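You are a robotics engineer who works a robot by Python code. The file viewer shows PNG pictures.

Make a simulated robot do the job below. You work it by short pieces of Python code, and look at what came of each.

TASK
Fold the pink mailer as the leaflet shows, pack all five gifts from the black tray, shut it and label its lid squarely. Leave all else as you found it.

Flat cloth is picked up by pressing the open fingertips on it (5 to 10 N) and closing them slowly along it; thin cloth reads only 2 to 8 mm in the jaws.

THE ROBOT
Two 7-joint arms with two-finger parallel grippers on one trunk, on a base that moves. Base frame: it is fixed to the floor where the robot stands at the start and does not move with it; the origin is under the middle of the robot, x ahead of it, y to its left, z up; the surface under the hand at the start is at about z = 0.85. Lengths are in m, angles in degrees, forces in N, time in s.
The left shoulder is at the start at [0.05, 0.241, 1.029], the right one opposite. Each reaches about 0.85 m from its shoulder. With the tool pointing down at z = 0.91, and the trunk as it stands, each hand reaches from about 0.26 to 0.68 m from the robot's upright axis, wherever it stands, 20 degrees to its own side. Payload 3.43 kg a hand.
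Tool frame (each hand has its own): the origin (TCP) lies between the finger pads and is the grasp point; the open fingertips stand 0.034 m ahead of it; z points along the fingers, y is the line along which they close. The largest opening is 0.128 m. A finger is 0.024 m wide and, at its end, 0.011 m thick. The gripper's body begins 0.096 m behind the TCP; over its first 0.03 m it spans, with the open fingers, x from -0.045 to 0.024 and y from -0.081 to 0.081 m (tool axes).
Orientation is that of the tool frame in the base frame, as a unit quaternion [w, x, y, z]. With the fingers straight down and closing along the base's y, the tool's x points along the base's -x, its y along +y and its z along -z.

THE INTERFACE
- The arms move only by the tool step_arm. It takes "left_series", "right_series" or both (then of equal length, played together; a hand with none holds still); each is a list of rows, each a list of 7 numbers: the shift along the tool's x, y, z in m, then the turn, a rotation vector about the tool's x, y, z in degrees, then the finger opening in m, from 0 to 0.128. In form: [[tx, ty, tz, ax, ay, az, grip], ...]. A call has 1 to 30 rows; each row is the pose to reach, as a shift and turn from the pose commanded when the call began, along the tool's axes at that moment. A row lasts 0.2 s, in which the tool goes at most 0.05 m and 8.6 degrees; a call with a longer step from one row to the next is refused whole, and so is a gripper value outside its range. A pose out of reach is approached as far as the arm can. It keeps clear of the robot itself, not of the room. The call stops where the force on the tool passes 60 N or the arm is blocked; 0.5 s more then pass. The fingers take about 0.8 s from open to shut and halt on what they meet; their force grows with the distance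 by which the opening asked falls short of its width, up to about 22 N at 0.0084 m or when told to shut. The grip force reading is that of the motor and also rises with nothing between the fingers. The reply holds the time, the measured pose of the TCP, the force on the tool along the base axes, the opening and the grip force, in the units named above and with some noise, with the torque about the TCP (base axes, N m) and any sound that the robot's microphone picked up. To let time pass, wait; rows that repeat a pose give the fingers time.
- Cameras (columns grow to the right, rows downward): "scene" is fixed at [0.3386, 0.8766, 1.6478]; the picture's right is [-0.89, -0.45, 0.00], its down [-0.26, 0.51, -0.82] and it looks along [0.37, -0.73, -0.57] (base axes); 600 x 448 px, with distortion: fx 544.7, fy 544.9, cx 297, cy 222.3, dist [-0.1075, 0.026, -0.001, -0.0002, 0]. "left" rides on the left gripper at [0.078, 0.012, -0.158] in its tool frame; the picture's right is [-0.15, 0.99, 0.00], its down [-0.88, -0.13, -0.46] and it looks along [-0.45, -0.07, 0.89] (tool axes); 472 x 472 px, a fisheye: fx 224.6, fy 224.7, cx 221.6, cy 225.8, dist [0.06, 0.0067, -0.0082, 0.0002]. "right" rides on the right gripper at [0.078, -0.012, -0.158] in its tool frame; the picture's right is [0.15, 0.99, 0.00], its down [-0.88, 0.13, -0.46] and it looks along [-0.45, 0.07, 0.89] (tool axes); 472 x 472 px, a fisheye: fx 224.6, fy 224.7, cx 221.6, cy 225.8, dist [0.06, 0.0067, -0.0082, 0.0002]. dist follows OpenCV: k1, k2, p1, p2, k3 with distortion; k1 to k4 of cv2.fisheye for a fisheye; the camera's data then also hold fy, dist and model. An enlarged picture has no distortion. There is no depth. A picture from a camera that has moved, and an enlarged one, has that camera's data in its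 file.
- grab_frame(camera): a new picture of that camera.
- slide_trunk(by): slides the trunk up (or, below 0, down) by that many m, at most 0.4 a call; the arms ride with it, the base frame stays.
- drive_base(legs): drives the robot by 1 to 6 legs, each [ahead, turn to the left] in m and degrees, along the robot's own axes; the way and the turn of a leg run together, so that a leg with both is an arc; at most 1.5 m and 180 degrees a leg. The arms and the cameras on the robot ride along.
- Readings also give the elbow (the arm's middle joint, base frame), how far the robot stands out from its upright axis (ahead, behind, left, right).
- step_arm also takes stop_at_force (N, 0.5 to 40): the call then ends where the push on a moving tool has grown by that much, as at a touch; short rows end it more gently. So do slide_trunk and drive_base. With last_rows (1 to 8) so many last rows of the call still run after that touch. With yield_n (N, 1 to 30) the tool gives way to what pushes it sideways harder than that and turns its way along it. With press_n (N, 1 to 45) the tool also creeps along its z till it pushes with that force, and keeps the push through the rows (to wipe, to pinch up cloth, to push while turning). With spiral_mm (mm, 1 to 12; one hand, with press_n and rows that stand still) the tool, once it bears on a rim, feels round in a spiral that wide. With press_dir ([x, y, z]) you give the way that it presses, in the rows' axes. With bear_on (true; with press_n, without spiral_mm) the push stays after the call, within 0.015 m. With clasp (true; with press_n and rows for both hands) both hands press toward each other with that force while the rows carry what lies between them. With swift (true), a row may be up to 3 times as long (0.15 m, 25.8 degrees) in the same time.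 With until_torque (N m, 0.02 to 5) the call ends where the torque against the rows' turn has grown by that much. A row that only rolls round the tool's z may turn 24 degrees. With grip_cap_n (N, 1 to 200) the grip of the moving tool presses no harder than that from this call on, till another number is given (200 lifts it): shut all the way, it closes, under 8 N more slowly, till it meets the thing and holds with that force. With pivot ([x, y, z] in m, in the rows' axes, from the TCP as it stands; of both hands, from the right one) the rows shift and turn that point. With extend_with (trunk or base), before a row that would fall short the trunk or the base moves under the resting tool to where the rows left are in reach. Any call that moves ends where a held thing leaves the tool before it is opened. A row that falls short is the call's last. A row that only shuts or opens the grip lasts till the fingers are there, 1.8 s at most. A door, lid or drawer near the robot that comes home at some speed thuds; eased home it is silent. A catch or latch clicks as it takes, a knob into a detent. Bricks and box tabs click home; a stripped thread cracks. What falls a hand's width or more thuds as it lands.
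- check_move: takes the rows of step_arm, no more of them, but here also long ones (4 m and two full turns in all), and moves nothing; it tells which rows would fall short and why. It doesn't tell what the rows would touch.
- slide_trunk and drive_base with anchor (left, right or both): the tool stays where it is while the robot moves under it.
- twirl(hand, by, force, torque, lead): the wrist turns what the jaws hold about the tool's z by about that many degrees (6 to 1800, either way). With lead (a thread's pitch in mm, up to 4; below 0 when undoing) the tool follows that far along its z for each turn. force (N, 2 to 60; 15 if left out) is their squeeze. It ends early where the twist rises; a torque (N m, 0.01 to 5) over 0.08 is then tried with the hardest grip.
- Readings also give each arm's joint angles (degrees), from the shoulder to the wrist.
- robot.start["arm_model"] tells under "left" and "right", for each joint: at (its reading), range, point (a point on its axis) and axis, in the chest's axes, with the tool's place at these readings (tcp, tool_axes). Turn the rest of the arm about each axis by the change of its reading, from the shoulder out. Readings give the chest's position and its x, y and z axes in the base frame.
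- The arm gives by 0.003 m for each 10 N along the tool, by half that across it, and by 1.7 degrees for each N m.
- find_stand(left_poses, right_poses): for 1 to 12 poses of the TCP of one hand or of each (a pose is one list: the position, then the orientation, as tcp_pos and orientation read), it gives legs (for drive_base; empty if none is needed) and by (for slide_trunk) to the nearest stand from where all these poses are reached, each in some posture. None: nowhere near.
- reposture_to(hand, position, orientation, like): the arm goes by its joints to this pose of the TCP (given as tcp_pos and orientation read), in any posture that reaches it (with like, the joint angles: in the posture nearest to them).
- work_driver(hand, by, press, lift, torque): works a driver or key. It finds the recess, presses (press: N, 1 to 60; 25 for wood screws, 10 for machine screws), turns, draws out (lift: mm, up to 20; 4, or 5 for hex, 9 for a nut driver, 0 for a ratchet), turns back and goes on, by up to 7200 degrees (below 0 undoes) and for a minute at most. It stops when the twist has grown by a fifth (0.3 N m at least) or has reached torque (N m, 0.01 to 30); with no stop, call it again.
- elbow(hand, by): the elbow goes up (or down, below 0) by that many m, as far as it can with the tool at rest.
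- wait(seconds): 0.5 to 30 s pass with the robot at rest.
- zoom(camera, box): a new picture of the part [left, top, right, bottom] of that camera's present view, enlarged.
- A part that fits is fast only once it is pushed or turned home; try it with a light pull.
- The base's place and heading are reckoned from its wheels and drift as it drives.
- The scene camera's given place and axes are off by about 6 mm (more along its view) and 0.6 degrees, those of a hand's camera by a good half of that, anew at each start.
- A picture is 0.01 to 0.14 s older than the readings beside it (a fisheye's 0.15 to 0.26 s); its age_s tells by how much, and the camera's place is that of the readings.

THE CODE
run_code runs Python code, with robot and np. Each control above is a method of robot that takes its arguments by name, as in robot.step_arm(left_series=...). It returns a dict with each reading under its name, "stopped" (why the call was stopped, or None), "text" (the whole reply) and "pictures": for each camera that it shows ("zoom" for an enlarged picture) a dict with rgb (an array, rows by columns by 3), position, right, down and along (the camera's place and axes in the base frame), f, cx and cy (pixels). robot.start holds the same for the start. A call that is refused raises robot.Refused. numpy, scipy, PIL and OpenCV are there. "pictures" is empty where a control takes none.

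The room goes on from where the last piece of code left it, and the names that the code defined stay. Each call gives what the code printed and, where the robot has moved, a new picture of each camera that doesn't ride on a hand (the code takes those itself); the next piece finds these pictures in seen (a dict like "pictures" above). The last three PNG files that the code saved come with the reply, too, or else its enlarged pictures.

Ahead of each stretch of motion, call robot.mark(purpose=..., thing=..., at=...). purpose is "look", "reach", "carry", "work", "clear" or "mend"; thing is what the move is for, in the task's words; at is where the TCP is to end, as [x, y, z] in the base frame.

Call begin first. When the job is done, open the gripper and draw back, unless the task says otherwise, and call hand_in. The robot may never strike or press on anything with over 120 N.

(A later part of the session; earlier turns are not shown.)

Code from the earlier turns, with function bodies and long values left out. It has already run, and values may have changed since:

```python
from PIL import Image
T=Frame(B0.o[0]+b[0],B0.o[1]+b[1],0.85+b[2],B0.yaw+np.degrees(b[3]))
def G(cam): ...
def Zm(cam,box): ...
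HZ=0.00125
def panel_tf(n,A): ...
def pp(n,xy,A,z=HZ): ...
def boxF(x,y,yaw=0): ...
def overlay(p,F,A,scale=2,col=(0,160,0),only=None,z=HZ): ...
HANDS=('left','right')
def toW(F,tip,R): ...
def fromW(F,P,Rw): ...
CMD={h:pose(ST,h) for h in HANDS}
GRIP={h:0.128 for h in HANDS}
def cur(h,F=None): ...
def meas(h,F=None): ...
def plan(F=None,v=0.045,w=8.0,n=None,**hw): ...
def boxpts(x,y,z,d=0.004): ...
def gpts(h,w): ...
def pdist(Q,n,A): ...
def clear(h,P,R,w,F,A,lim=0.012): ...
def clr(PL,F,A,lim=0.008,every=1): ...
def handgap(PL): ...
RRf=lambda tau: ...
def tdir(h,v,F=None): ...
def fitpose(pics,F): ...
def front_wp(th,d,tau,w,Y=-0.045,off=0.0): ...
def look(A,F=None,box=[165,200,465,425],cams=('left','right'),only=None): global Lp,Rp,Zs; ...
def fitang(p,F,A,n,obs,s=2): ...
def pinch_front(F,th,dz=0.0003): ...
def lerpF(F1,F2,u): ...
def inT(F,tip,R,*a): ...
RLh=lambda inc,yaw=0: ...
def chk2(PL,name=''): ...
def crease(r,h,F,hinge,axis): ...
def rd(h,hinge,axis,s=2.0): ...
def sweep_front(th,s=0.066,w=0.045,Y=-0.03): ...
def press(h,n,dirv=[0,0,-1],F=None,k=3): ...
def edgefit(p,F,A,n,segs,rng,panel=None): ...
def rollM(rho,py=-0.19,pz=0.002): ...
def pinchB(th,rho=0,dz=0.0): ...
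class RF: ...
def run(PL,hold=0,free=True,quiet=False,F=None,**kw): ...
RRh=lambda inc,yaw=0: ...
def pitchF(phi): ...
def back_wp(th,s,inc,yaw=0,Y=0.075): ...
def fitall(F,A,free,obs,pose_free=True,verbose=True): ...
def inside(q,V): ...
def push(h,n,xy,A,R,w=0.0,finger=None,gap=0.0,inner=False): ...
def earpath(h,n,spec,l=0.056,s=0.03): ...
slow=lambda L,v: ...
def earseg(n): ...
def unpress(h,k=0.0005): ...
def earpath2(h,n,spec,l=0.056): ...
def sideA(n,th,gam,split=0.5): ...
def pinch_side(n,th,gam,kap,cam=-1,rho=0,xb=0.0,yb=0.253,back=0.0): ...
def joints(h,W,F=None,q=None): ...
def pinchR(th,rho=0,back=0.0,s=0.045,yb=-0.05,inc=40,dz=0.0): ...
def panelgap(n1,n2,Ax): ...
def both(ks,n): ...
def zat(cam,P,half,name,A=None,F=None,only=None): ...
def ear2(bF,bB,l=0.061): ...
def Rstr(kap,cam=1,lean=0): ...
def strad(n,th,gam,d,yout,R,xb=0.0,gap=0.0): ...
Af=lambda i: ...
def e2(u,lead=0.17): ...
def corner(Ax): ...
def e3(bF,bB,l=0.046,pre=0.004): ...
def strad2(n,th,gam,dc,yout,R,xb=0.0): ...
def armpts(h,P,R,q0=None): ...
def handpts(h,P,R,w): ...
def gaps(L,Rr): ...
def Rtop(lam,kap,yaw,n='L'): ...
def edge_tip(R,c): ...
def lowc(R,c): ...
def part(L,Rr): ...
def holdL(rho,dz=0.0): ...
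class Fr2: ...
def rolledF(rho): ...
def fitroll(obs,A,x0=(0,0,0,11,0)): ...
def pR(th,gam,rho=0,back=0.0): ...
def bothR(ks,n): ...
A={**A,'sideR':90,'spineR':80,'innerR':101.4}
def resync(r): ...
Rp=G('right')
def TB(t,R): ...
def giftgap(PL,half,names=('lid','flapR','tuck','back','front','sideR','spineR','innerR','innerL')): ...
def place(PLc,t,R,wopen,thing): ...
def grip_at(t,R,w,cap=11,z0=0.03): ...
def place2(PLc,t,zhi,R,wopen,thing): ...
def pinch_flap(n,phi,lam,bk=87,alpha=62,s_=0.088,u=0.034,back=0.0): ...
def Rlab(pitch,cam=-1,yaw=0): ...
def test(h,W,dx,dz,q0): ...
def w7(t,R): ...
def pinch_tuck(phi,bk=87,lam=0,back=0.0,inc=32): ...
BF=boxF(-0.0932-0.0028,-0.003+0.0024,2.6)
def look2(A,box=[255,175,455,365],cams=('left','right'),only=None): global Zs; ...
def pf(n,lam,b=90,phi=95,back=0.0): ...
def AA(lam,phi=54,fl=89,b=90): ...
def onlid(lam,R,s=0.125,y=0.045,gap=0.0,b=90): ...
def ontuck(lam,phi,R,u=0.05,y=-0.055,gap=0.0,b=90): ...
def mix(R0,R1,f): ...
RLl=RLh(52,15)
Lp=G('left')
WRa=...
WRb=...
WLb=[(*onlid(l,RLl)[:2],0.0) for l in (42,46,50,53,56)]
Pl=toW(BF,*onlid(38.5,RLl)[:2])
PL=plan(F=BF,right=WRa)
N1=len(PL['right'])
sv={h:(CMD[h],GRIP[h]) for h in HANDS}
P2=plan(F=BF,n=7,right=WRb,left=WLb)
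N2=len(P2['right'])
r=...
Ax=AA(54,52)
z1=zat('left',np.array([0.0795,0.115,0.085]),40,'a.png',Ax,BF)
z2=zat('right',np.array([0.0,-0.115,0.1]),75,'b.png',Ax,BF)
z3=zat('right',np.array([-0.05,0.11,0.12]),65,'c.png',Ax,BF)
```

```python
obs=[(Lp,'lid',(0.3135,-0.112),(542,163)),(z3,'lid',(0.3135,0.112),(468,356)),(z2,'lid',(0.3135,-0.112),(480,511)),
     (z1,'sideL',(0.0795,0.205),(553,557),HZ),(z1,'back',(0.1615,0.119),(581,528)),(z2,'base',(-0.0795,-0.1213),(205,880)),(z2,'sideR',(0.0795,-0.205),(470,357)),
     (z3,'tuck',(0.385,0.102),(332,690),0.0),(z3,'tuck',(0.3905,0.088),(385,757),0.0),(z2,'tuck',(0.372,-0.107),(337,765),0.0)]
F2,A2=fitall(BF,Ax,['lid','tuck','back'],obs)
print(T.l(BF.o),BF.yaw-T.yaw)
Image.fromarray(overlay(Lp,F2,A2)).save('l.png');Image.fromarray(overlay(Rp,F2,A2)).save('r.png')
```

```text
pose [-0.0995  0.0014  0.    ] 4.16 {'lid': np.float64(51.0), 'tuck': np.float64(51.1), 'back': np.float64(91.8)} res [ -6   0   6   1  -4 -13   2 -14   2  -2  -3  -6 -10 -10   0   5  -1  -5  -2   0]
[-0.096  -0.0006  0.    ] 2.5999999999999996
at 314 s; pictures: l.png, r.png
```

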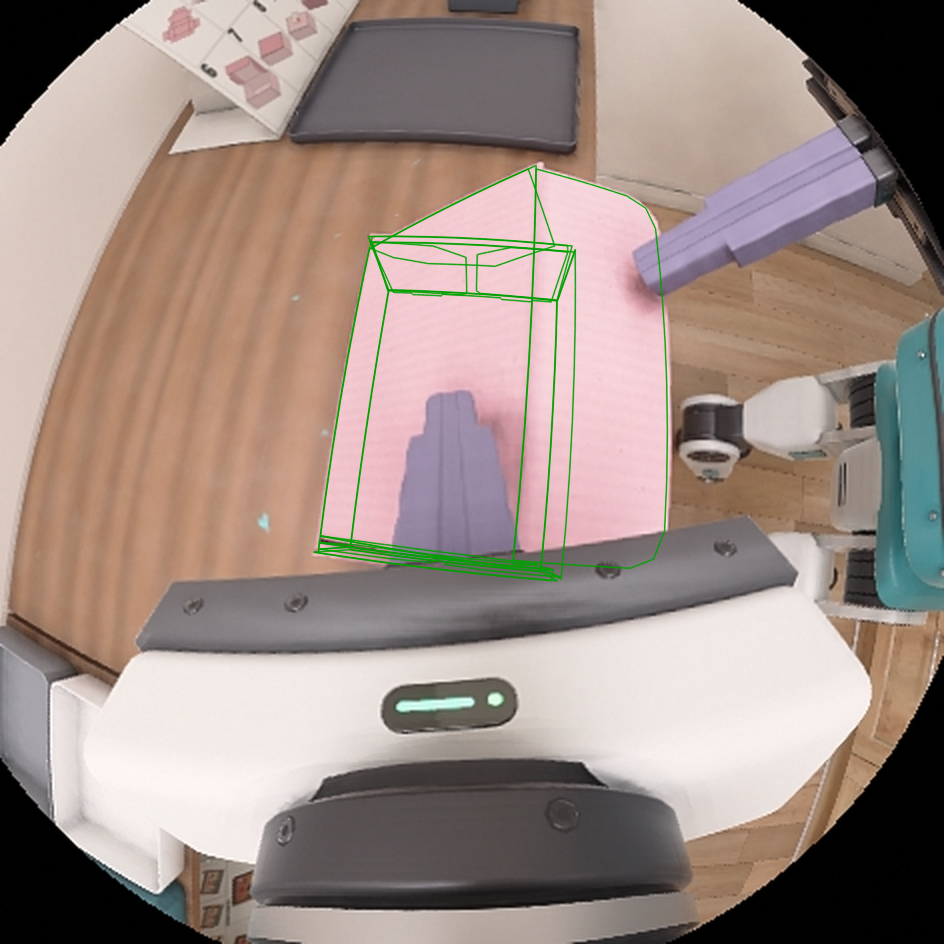

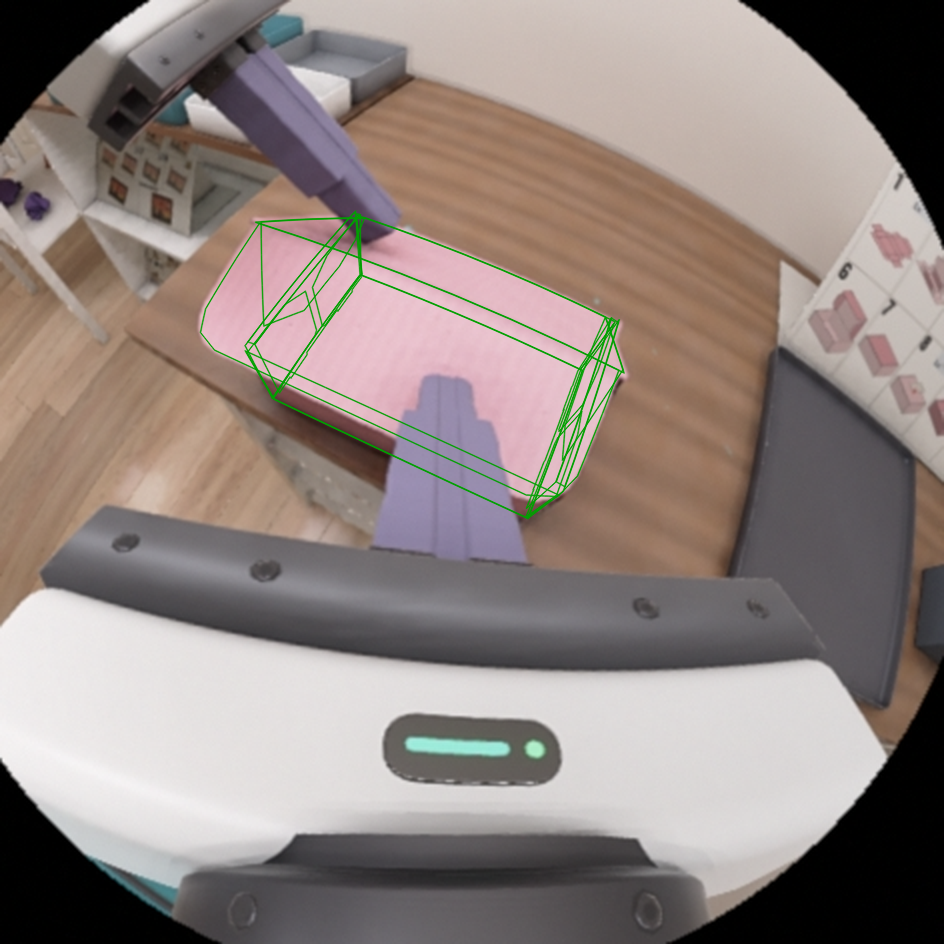

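```python
BF=F2
BK=91.3
def AA(lam,phi=52,fl=89,b=None): b=b or BK;return dict(A,back=b,lid=lam-(b-90),tuck=phi,flapL=fl,flapR=fl)
def onlid(lam,R,s=0.125,y=0.045,gap=0.0): return push('left','lid',[0.1615+s,y],AA(lam),R,0.0,gap=gap)
def ontuck(lam,phi,R,u=0.05,y=-0.055,gap=0.0): return push('right','tuck',[0.3135+u,y],AA(lam,phi),R,0.0,gap=gap)
tl,RLl=cur('left',BF);tr,RRt=cur('right',BF)
Rp_,t_=panel_tf('lid',AA(52.8));loc=(tl-t_)@Rp_;print('left tip in lid frame',loc,'model',(onlid(52.8,RLl,s=loc[0]-0.1615,y=loc[1])[0]-t_)@Rp_)
sL,yL=loc[0]-0.1615,loc[1]
gL=-(loc[2]-((onlid(52.8,RLl,s=sL,y=yL)[0]-t_)@Rp_)[2]);print('gap',gL)
WL=[(*onlid(l,RLl,s=sL,y=yL,gap=gL)[:2],0.0) for l in (54,55,56)]
seq=[(54,56),(54.5,66),(55,76),(55.5,86),(56,96),(56,106)]
WR=[(*ontuck(l,p,RRt,u=0.052,y=-0.03,gap=-0.003*min(1,(p-52)/30))[:2],0.0) for l,p in seq]
for w_ in WR: print(np.round(w_[0],4))
PL=plan(F=BF,v=0.011,left=WL,right=WR);chk2(PL)
robot.mark(purpose='work',thing="pink mailer's tuck flap",at=[float(x) for x in toW(BF,WR[-1][0],WR[-1][1])[0]])
r=run(PL,F=BF,free=False)
look2(AA(56,106))
```

```text
left tip in lid frame [ 0.282   0.0432 -0.0103] model [ 0.282   0.0432 -0.0137]
gap -0.0033661103984339684
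[-0.0969 -0.03    0.1621]
[-0.0937 -0.03    0.1498]
[-0.088  -0.03    0.1385]
[-0.0811 -0.03    0.1295]
[-0.0762 -0.03    0.1241]
[-0.0702 -0.03    0.1206]
 6 ['every row is in reach']
left tip [-0.0155  0.0451  0.1601] err mm [0.5 1.9 0.2] 0.8deg F [-0.2 -0.1  0.3] w 0.0 gf 15.7 q [100  44 -87  86 -64  68 -32]
right tip [-0.0726 -0.03    0.1198] err mm [-2.4 -0.  -0.8] 0.6deg F [-1.6  0.3  2. ] w 0.0001 gf 15.9 q [ 118   24 -111  123 -125   60   92]
t 315.6 stopped: None ["left joints allow a turn about the tool's z of: [140.0, -230.0]", "right joints allow a turn about the tool's z of: [140.0, -310.0]"]
at 316 s; pictures: scene, l.png, r.png, s.png
```

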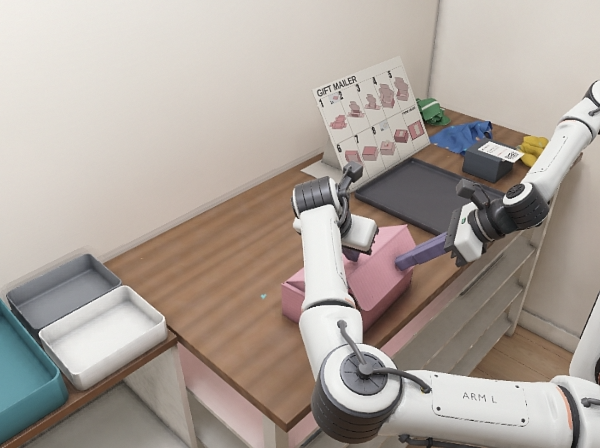

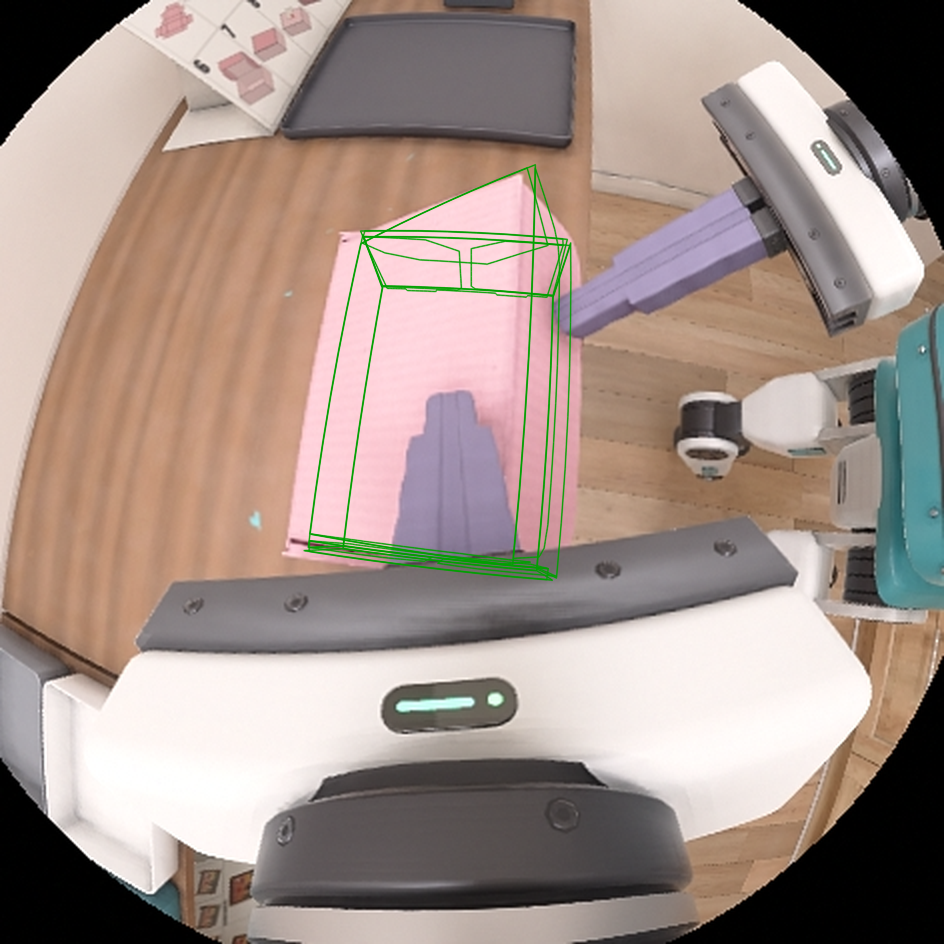

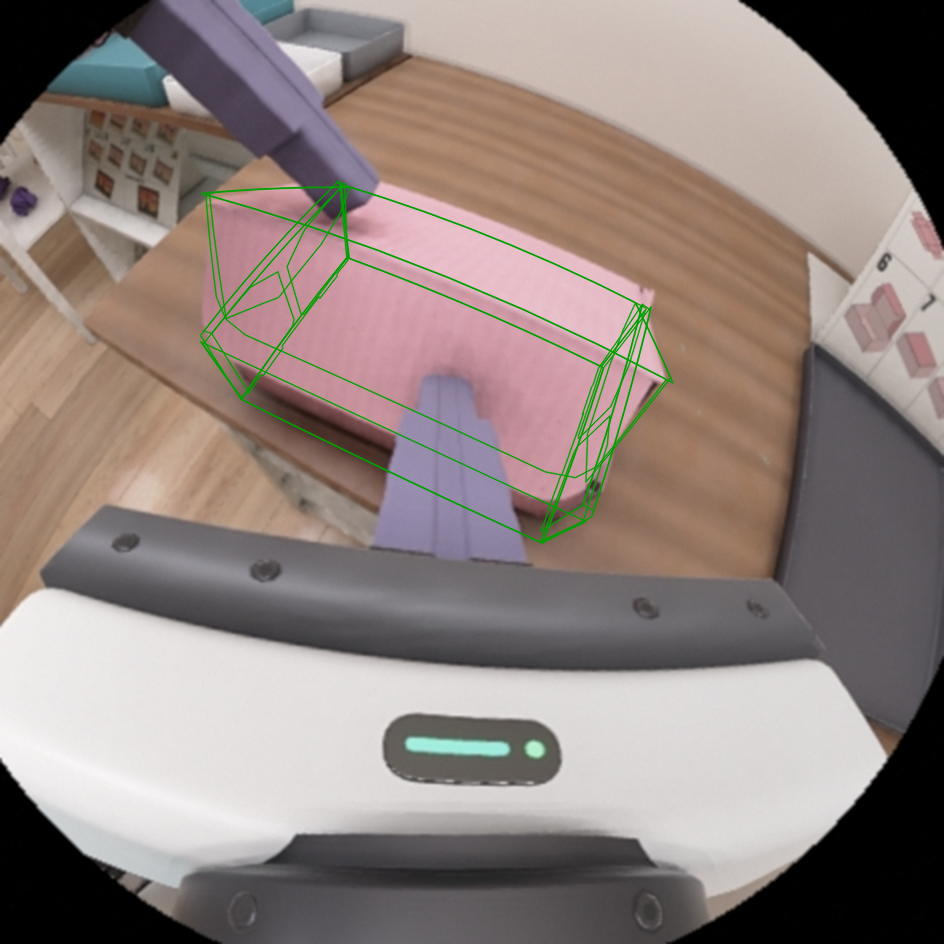

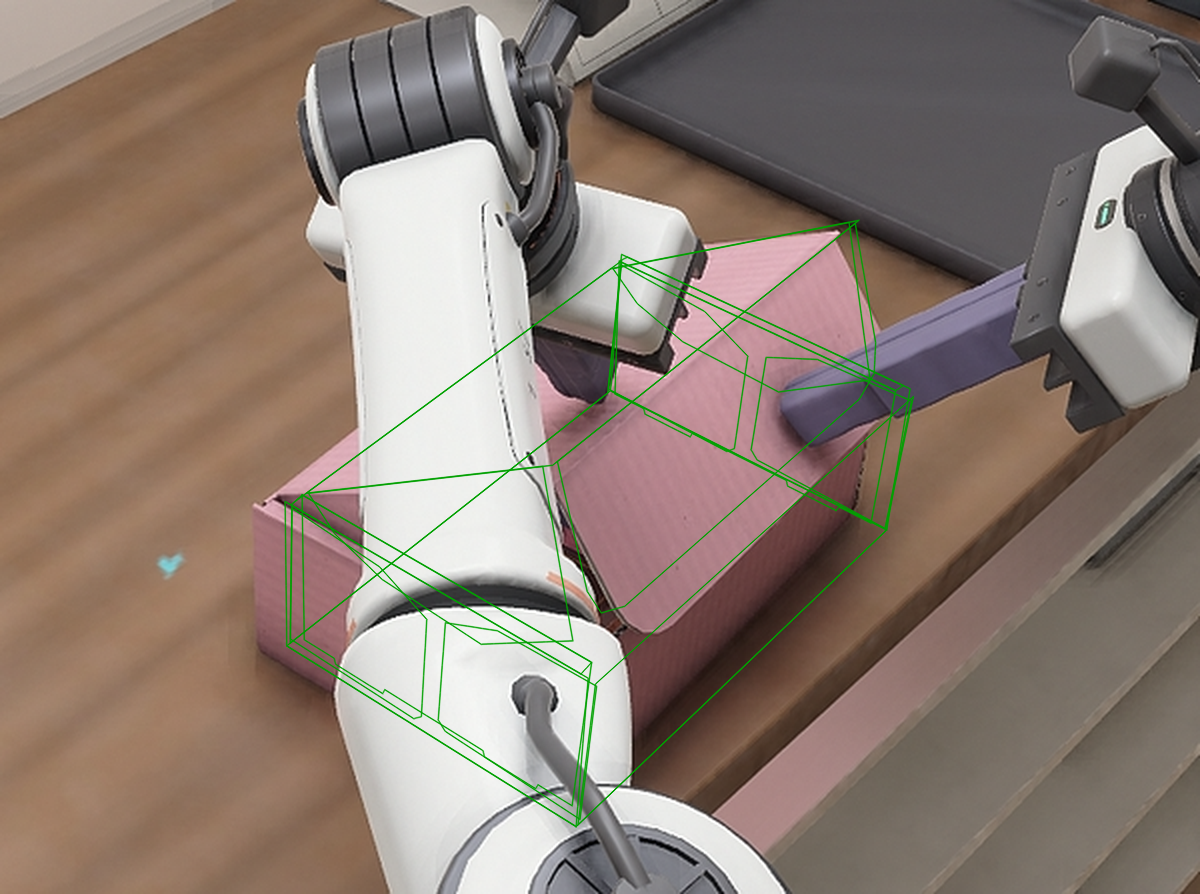

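```python
Ax=AA(62,80);Ft=boxF(-0.081,0.004,4.2)
z1=zat('left',np.array([0.095,0.115,0.085]),40,'a.png',Ax,Ft)
z2=zat('right',np.array([0.0,-0.115,0.09]),85,'b.png',Ax,Ft)
z3=zat('right',np.array([-0.05,0.11,0.08]),75,'c.png',Ax,Ft)
```

```text
at 316 s; pictures: a.png, b.png, c.png
```

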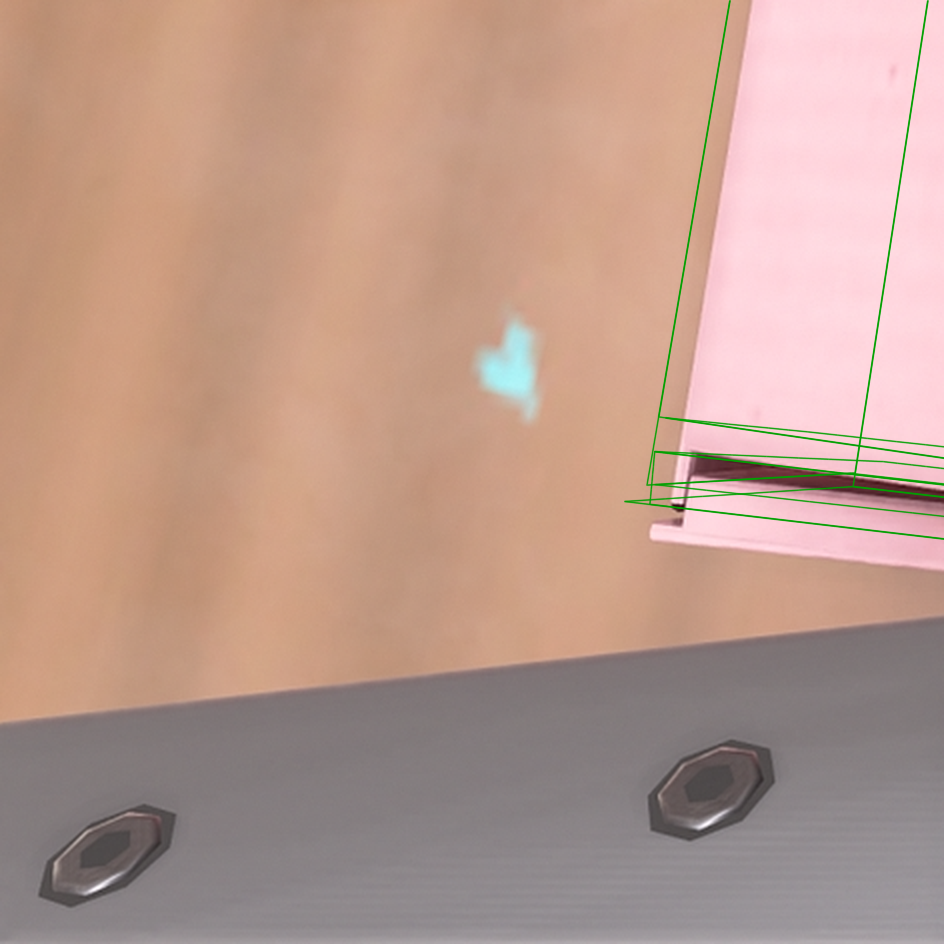

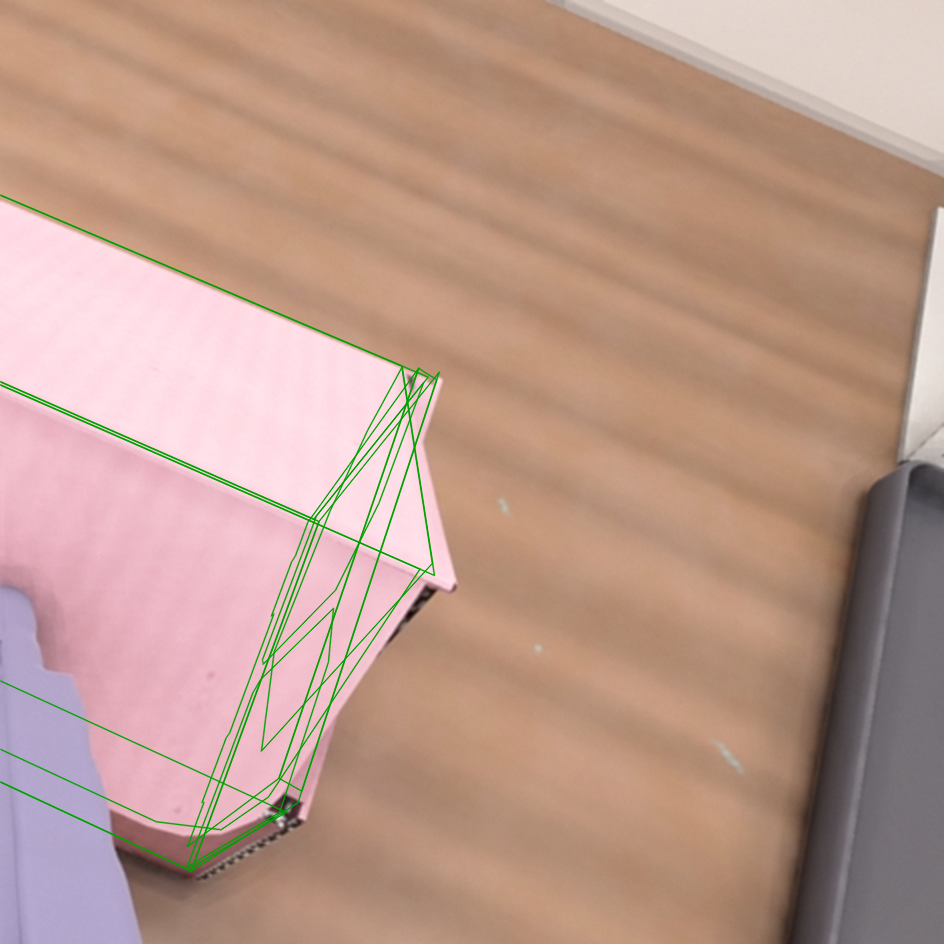

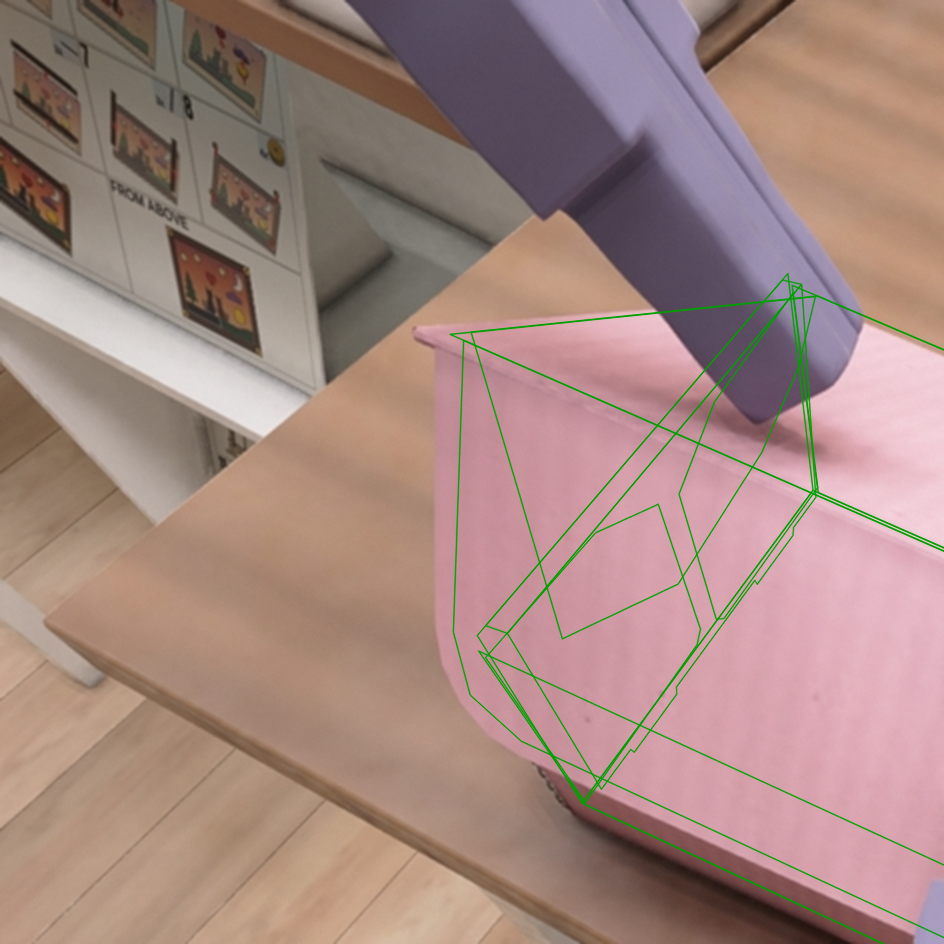

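```python
obs=[(Lp,'lid',(0.3135,-0.113),(522,175)),(z3,'lid',(0.3135,0.113),(414,333)),(z2,'lid',(0.3135,-0.113),(455,586)),
     (z1,'sideL',(0.0795,0.205),(650,533),HZ),(z1,'back',(0.1615,0.119),(678,507)),(z2,'base',(-0.0795,-0.1213),(198,877)),(z2,'sideR',(0.0795,-0.205),(440,380)),(z2,'sideR',(-0.0795,-0.205),(303,820)),
     (z3,'base',(-0.0795,0.1213),(575,812)),(z3,'tuck',(0.385,0.102),(462,705),0.0),(z2,'tuck',(0.3905,-0.088),(190,835),0.0),(Lp,'sideR',(0.0795,-0.205),(341,233))]
F3,A3=fitall(Ft,Ax,['lid','tuck','back'],obs)
Image.fromarray(overlay(Lp,F3,A3)).save('l.png');Image.fromarray(overlay(Rp,F3,A3)).save('r.png')
print('crease',pp('tuck',[0.3135,0],A3),'tuck tip',pp('tuck',[0.3905,0],A3),'front top',pp('front',[-0.161,0],A3))
print('tips',meas('left',F3)[0],meas('right',F3)[0])
r=robot.wait(seconds=0.5) if False else None
Z1=Zm('scene',[320,270,400,330]);Image.fromarray(Z1['rgb']).resize((1200,894),Image.LANCZOS).save('a.png')
```

```text
pose [-0.0839  0.004   0.    ] 4.86 {'lid': np.float64(59.3), 'tuck': np.float64(81.8), 'back': np.float64(91.9)} res [ -3   0   6   1  -1  -2   3 -20   4 -10  -7  -2  -6  -7  -5 -12   1   1  -2   0 -31  -7  -2   0]
crease [[-0.0566  0.      0.1562]] tuck tip [[-0.1028  0.      0.0946]] front top [[-0.0823  0.      0.0827]]
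tips [-0.0307  0.044   0.1601] [-0.0887 -0.0304  0.1198]
at 316 s; pictures: l.png, r.png, a.png
```

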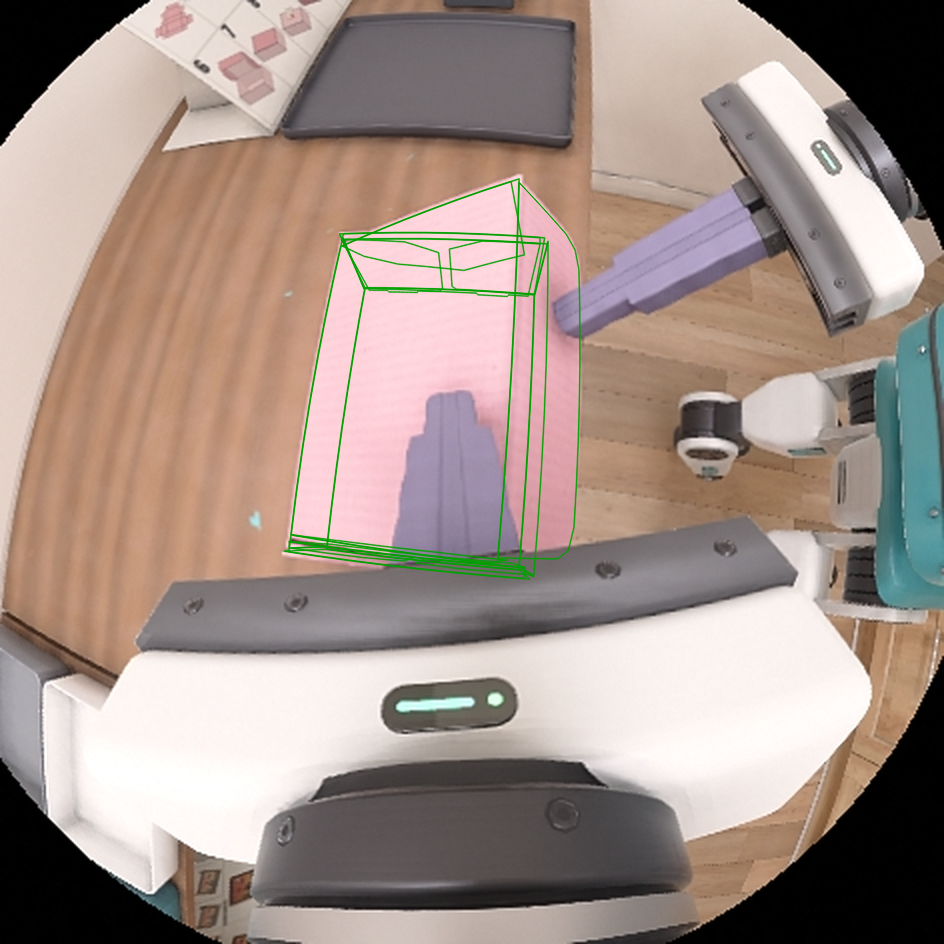

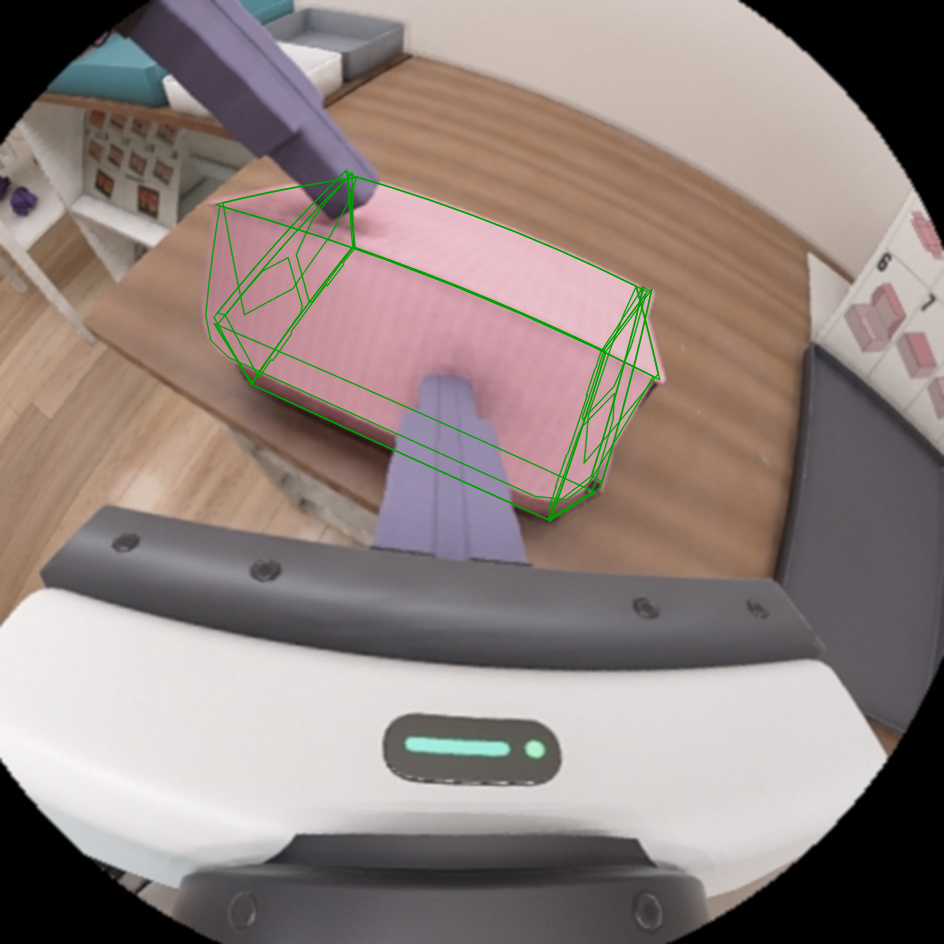

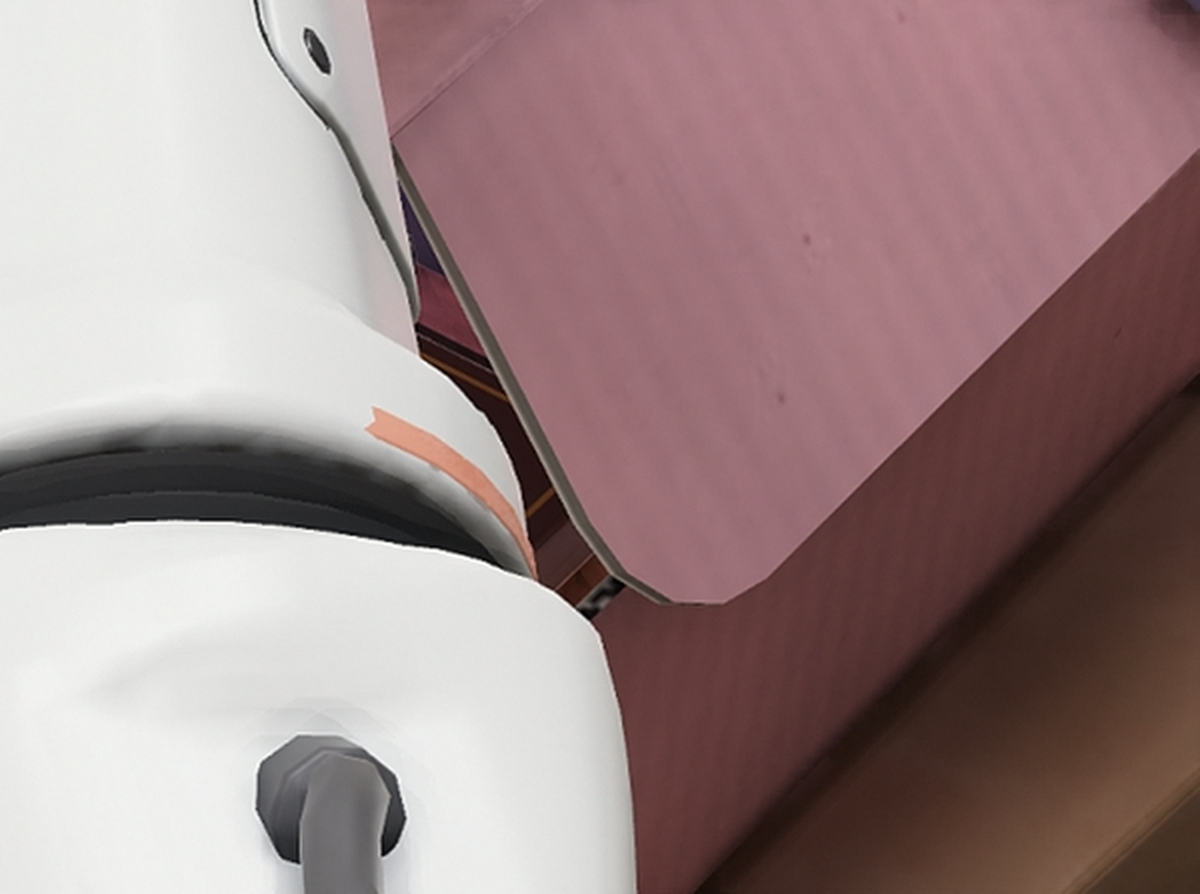

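```python
BF=F3;BK=91.5
tl,RLl=cur('left',BF);tr,RRt=cur('right',BF)
lam0,phi0=61.2,81.8
Rp_,t_=panel_tf('lid',AA(lam0));loc=(meas('left',BF)[0]-t_)@Rp_;print('left in lid frame',loc,'model',(onlid(lam0,RLl,s=loc[0]-0.1615,y=loc[1])[0]-t_)@Rp_)
Rp_,t_=panel_tf('tuck',AA(lam0,phi0));loc=(meas('right',BF)[0]-t_)@Rp_;print('right in tuck frame',loc-[0.3135,0,0],'cmd',(tr-t_)@Rp_-[0.3135,0,0],'model',(ontuck(lam0,phi0,RRt,u=loc[0]-0.3135,y=loc[1])[0]-t_)@Rp_-[0.3135,0,0])
sL,yL=0.058,0.0
WL1=[(*onlid(lam0,RLl,s=0.115,y=0.04,gap=0.006)[:2],0.0),(*onlid(lam0,RLl,s=sL+0.004,y=yL,gap=0.006)[:2],0.0),(*onlid(lam0,RLl,s=sL,y=yL,gap=-0.003)[:2],0.0,0.008)]
for w_ in WL1: print(np.round(w_[0],4),clear('left',*toW(BF,w_[0],w_[1]),0.0,BF,AA(56,82),0.03))
for l in (56,70,80,91):
    w_=onlid(l,RLl,s=sL,y=yL,gap=-0.003);print(l,np.round(w_[0],4),clear('left',*toW(BF,w_[0],w_[1]),0.0,BF,AA(l,95),0.02))
PL=plan(F=BF,v=0.03,left=WL1);chk2(PL);handgap(PL)
```

```text
left in lid frame [ 0.2933  0.044  -0.0141] model [ 0.2933  0.044  -0.0126]
right in tuck frame [ 0.049  -0.0304 -0.0029] cmd [ 0.0469 -0.0304 -0.0015] model [ 0.049  -0.0304 -0.0034]
[-0.0138  0.04    0.1561] ['f+-lid -1', 'f+-tuck 13', 'f--lid 1', 'f--tuck 28']
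[0.0326 0.     0.1305] ['f+-lid -0', 'f--lid 6']
[0.0318 0.     0.1207] ['f+-lid -1', 'f--lid -1']
56 [0.0357 0.     0.1252] ['f+-lid -1', 'f--lid 3']
70 [0.0261 0.     0.1121] ['f+-lid -1', 'f--lid 1']
80 [0.0216 0.     0.1009] ['f+-lid -1', 'f--lid -1']
91 [0.0193 0.     0.088 ] ['f+-lid -1', 'f--lid -1']
 5 ['every row is in reach']
hand gap mm [ 83  88  98 102 101]
at 316 s; pictures: scene
```

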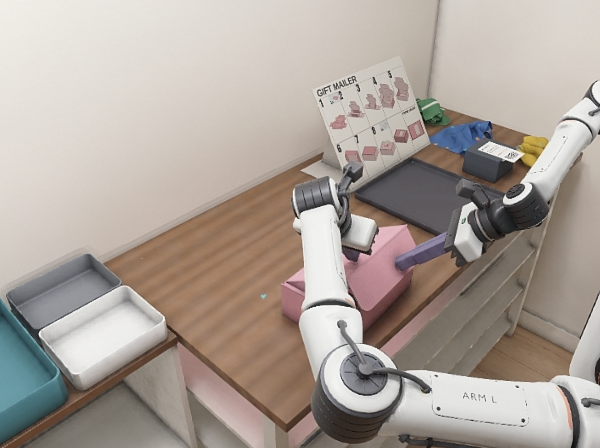

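```python
WL1=[(*onlid(lam0,RLl,s=sL+0.004,y=yL+0.003,gap=0.004)[:2],0.0),(*onlid(lam0,RLl,s=sL,y=yL,gap=-0.0032)[:2],0.0,0.005)]
robot.mark(purpose='mend',thing="pink mailer's lid (brace the sliding box)",at=[float(x) for x in toW(BF,WL1[-1][0],WL1[-1][1])[0]])
PL=plan(F=BF,v=0.028,left=WL1)
r=run(PL,F=BF,free=False)
BFs=boxF(-0.0839+0.0028,0.004-0.0024,4.5)
look2(AA(lam0,phi0))
```

```text
left tip [ 0.032  -0.0001  0.1221] err mm [ 0.4 -0.1  1.6] 1.0deg F [-0.3  1.   3.8] w 0.0 gf 15.9 q [ 97  30 -89  67 -62  66 -40]
right tip [-0.0883 -0.0309  0.1195] err mm [-2.  -0.5 -1.2] 0.5deg F [-1.7 -0.7  1.3] w 0.0001 gf 15.8 q [ 118   24 -111  123 -124   60   92]
t 317.1 stopped: None ["left joints allow a turn about the tool's z of: [130.0, -240.0]"]
at 317 s; pictures: scene, l.png, r.png, s.png
```

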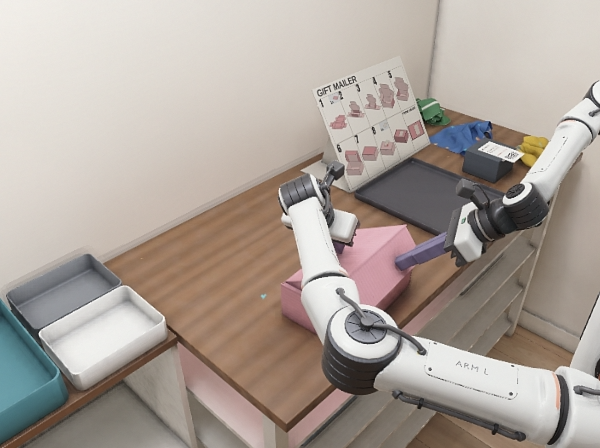

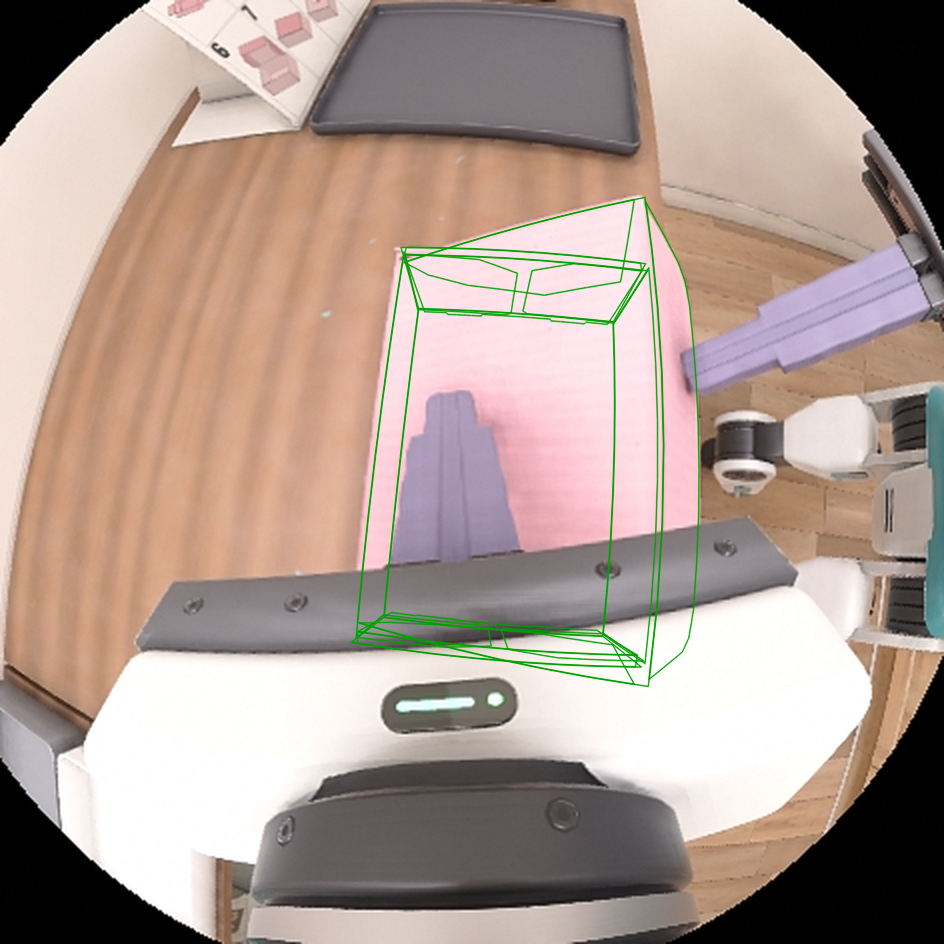

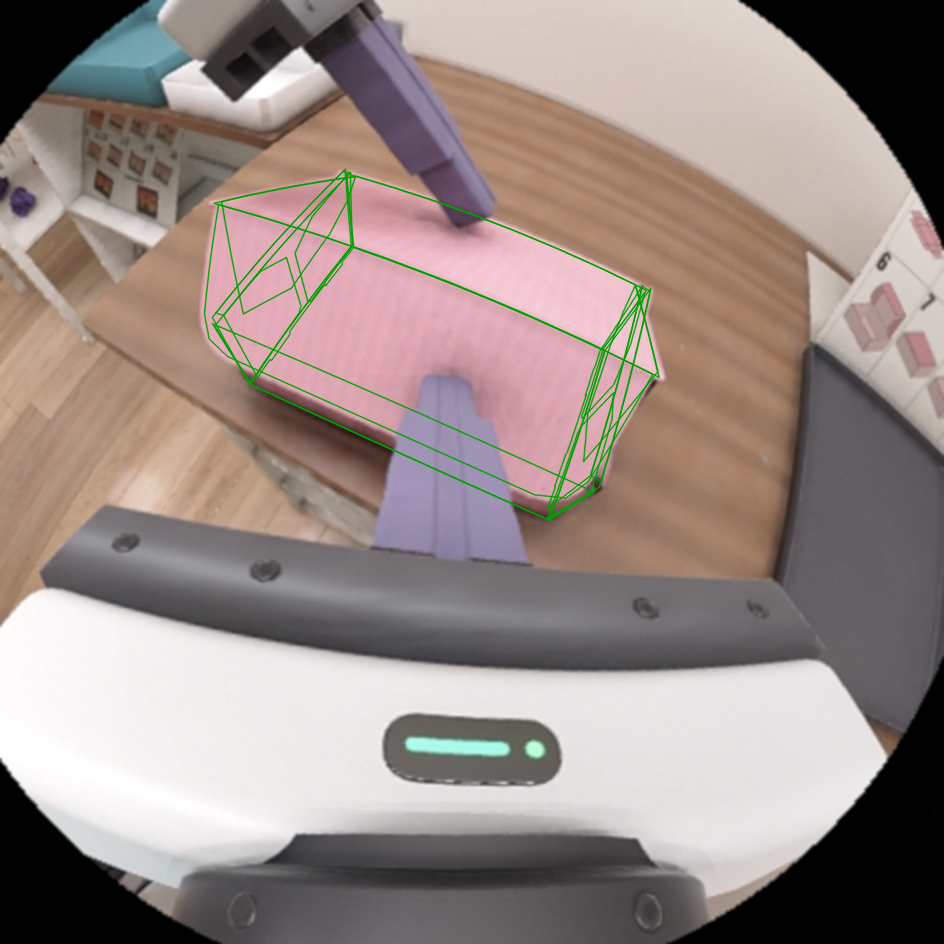

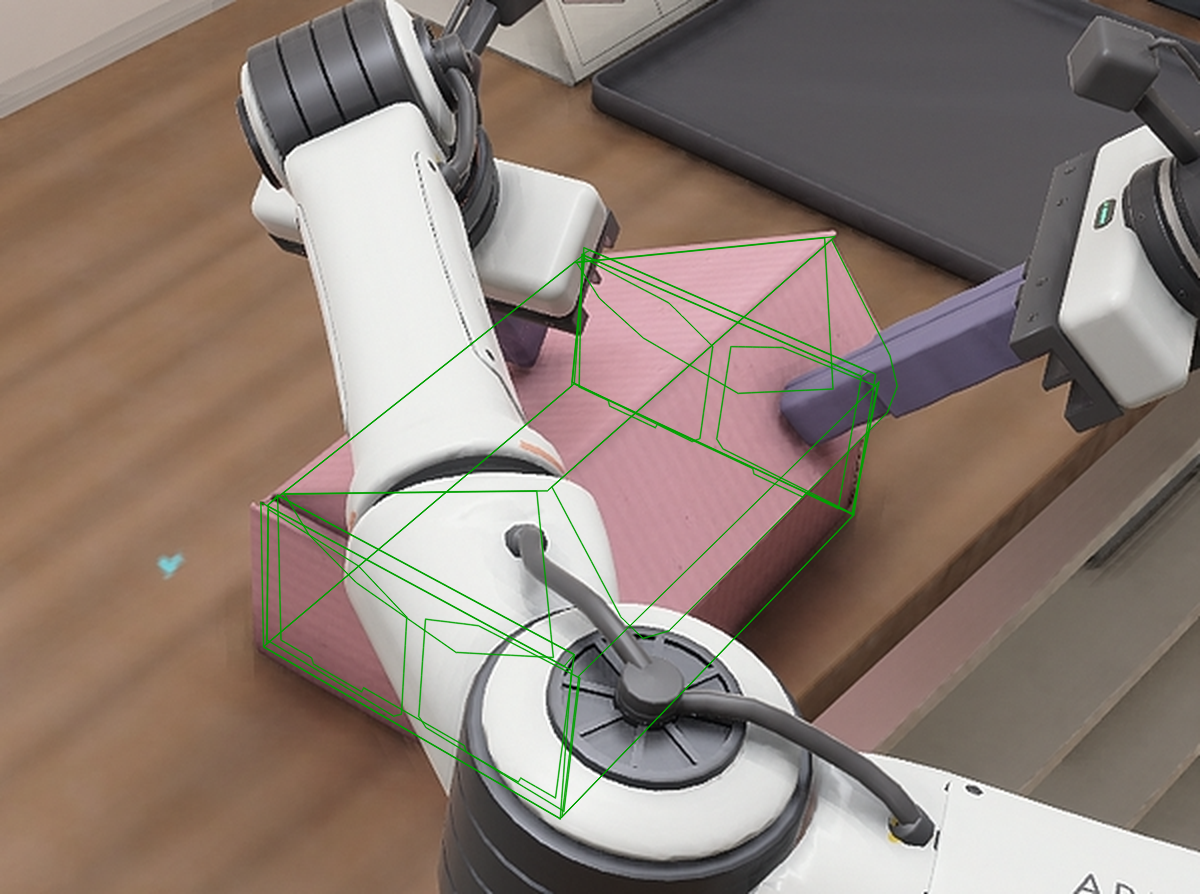

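```python
def oL(l,g=-0.0032): return (*toW(BF,*onlid(l,RLl,s=sL,y=yL,gap=g)[:2]),0.0)
def oR(l,p,u,g=-0.0025): return (*toW(BF,*ontuck(l,p,RRt,u=u,y=-0.03,gap=g)[:2]),0.0)
SL=[oL(l) for l in (60.5,59,57.5,56.5,56.5,56.5)]
SR=[oR(*a) for a in [(60,82.5,0.0455),(58.5,83.5,0.0445),(57,85,0.044),(56.5,88,0.0435),(56.5,92,0.043),(56.5,96,0.0425)]]
print(cur('right',BF)[0]);[print(fromW(BF,*s[:2])[0]) for s in SR]
robot.mark(purpose='work',thing="pink mailer's tuck flap",at=[float(x) for x in oR(56.5,106,0.041)[0]])
r=run({'left':SL,'right':SR},F=BF,free=False)
look2(AA(56.5,95))
```

```text
[-0.0863 -0.0304  0.1206]
[-0.0836 -0.03    0.1244]
[-0.0812 -0.03    0.1288]
[-0.0787 -0.03    0.1325]
[-0.0767 -0.03    0.1332]
[-0.0748 -0.03    0.1323]
[-0.0729 -0.03    0.1314]
left tip [0.0364 0.0004 0.1245] err mm [ 1.2  0.4 -0.2] 0.7deg F [ 2.5 -0.2  1.8] w 0.0 gf 15.4 q [ 97  30 -89  66 -62  66 -40]
right tip [-0.0778 -0.0309  0.1326] err mm [-4.9 -0.9  1.2] 0.7deg F [-4.2 -0.9  1.4] w 0.0001 gf 15.6 q [ 119   24 -110  120 -121   59   89]
t 318.7 stopped: None ["left joints allow a turn about the tool's z of: [130.0, -240.0]", "right joints allow a turn about the tool's z of: [140.0, -310.0]"]
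at 319 s; pictures: scene, l.png, r.png, s.png
```

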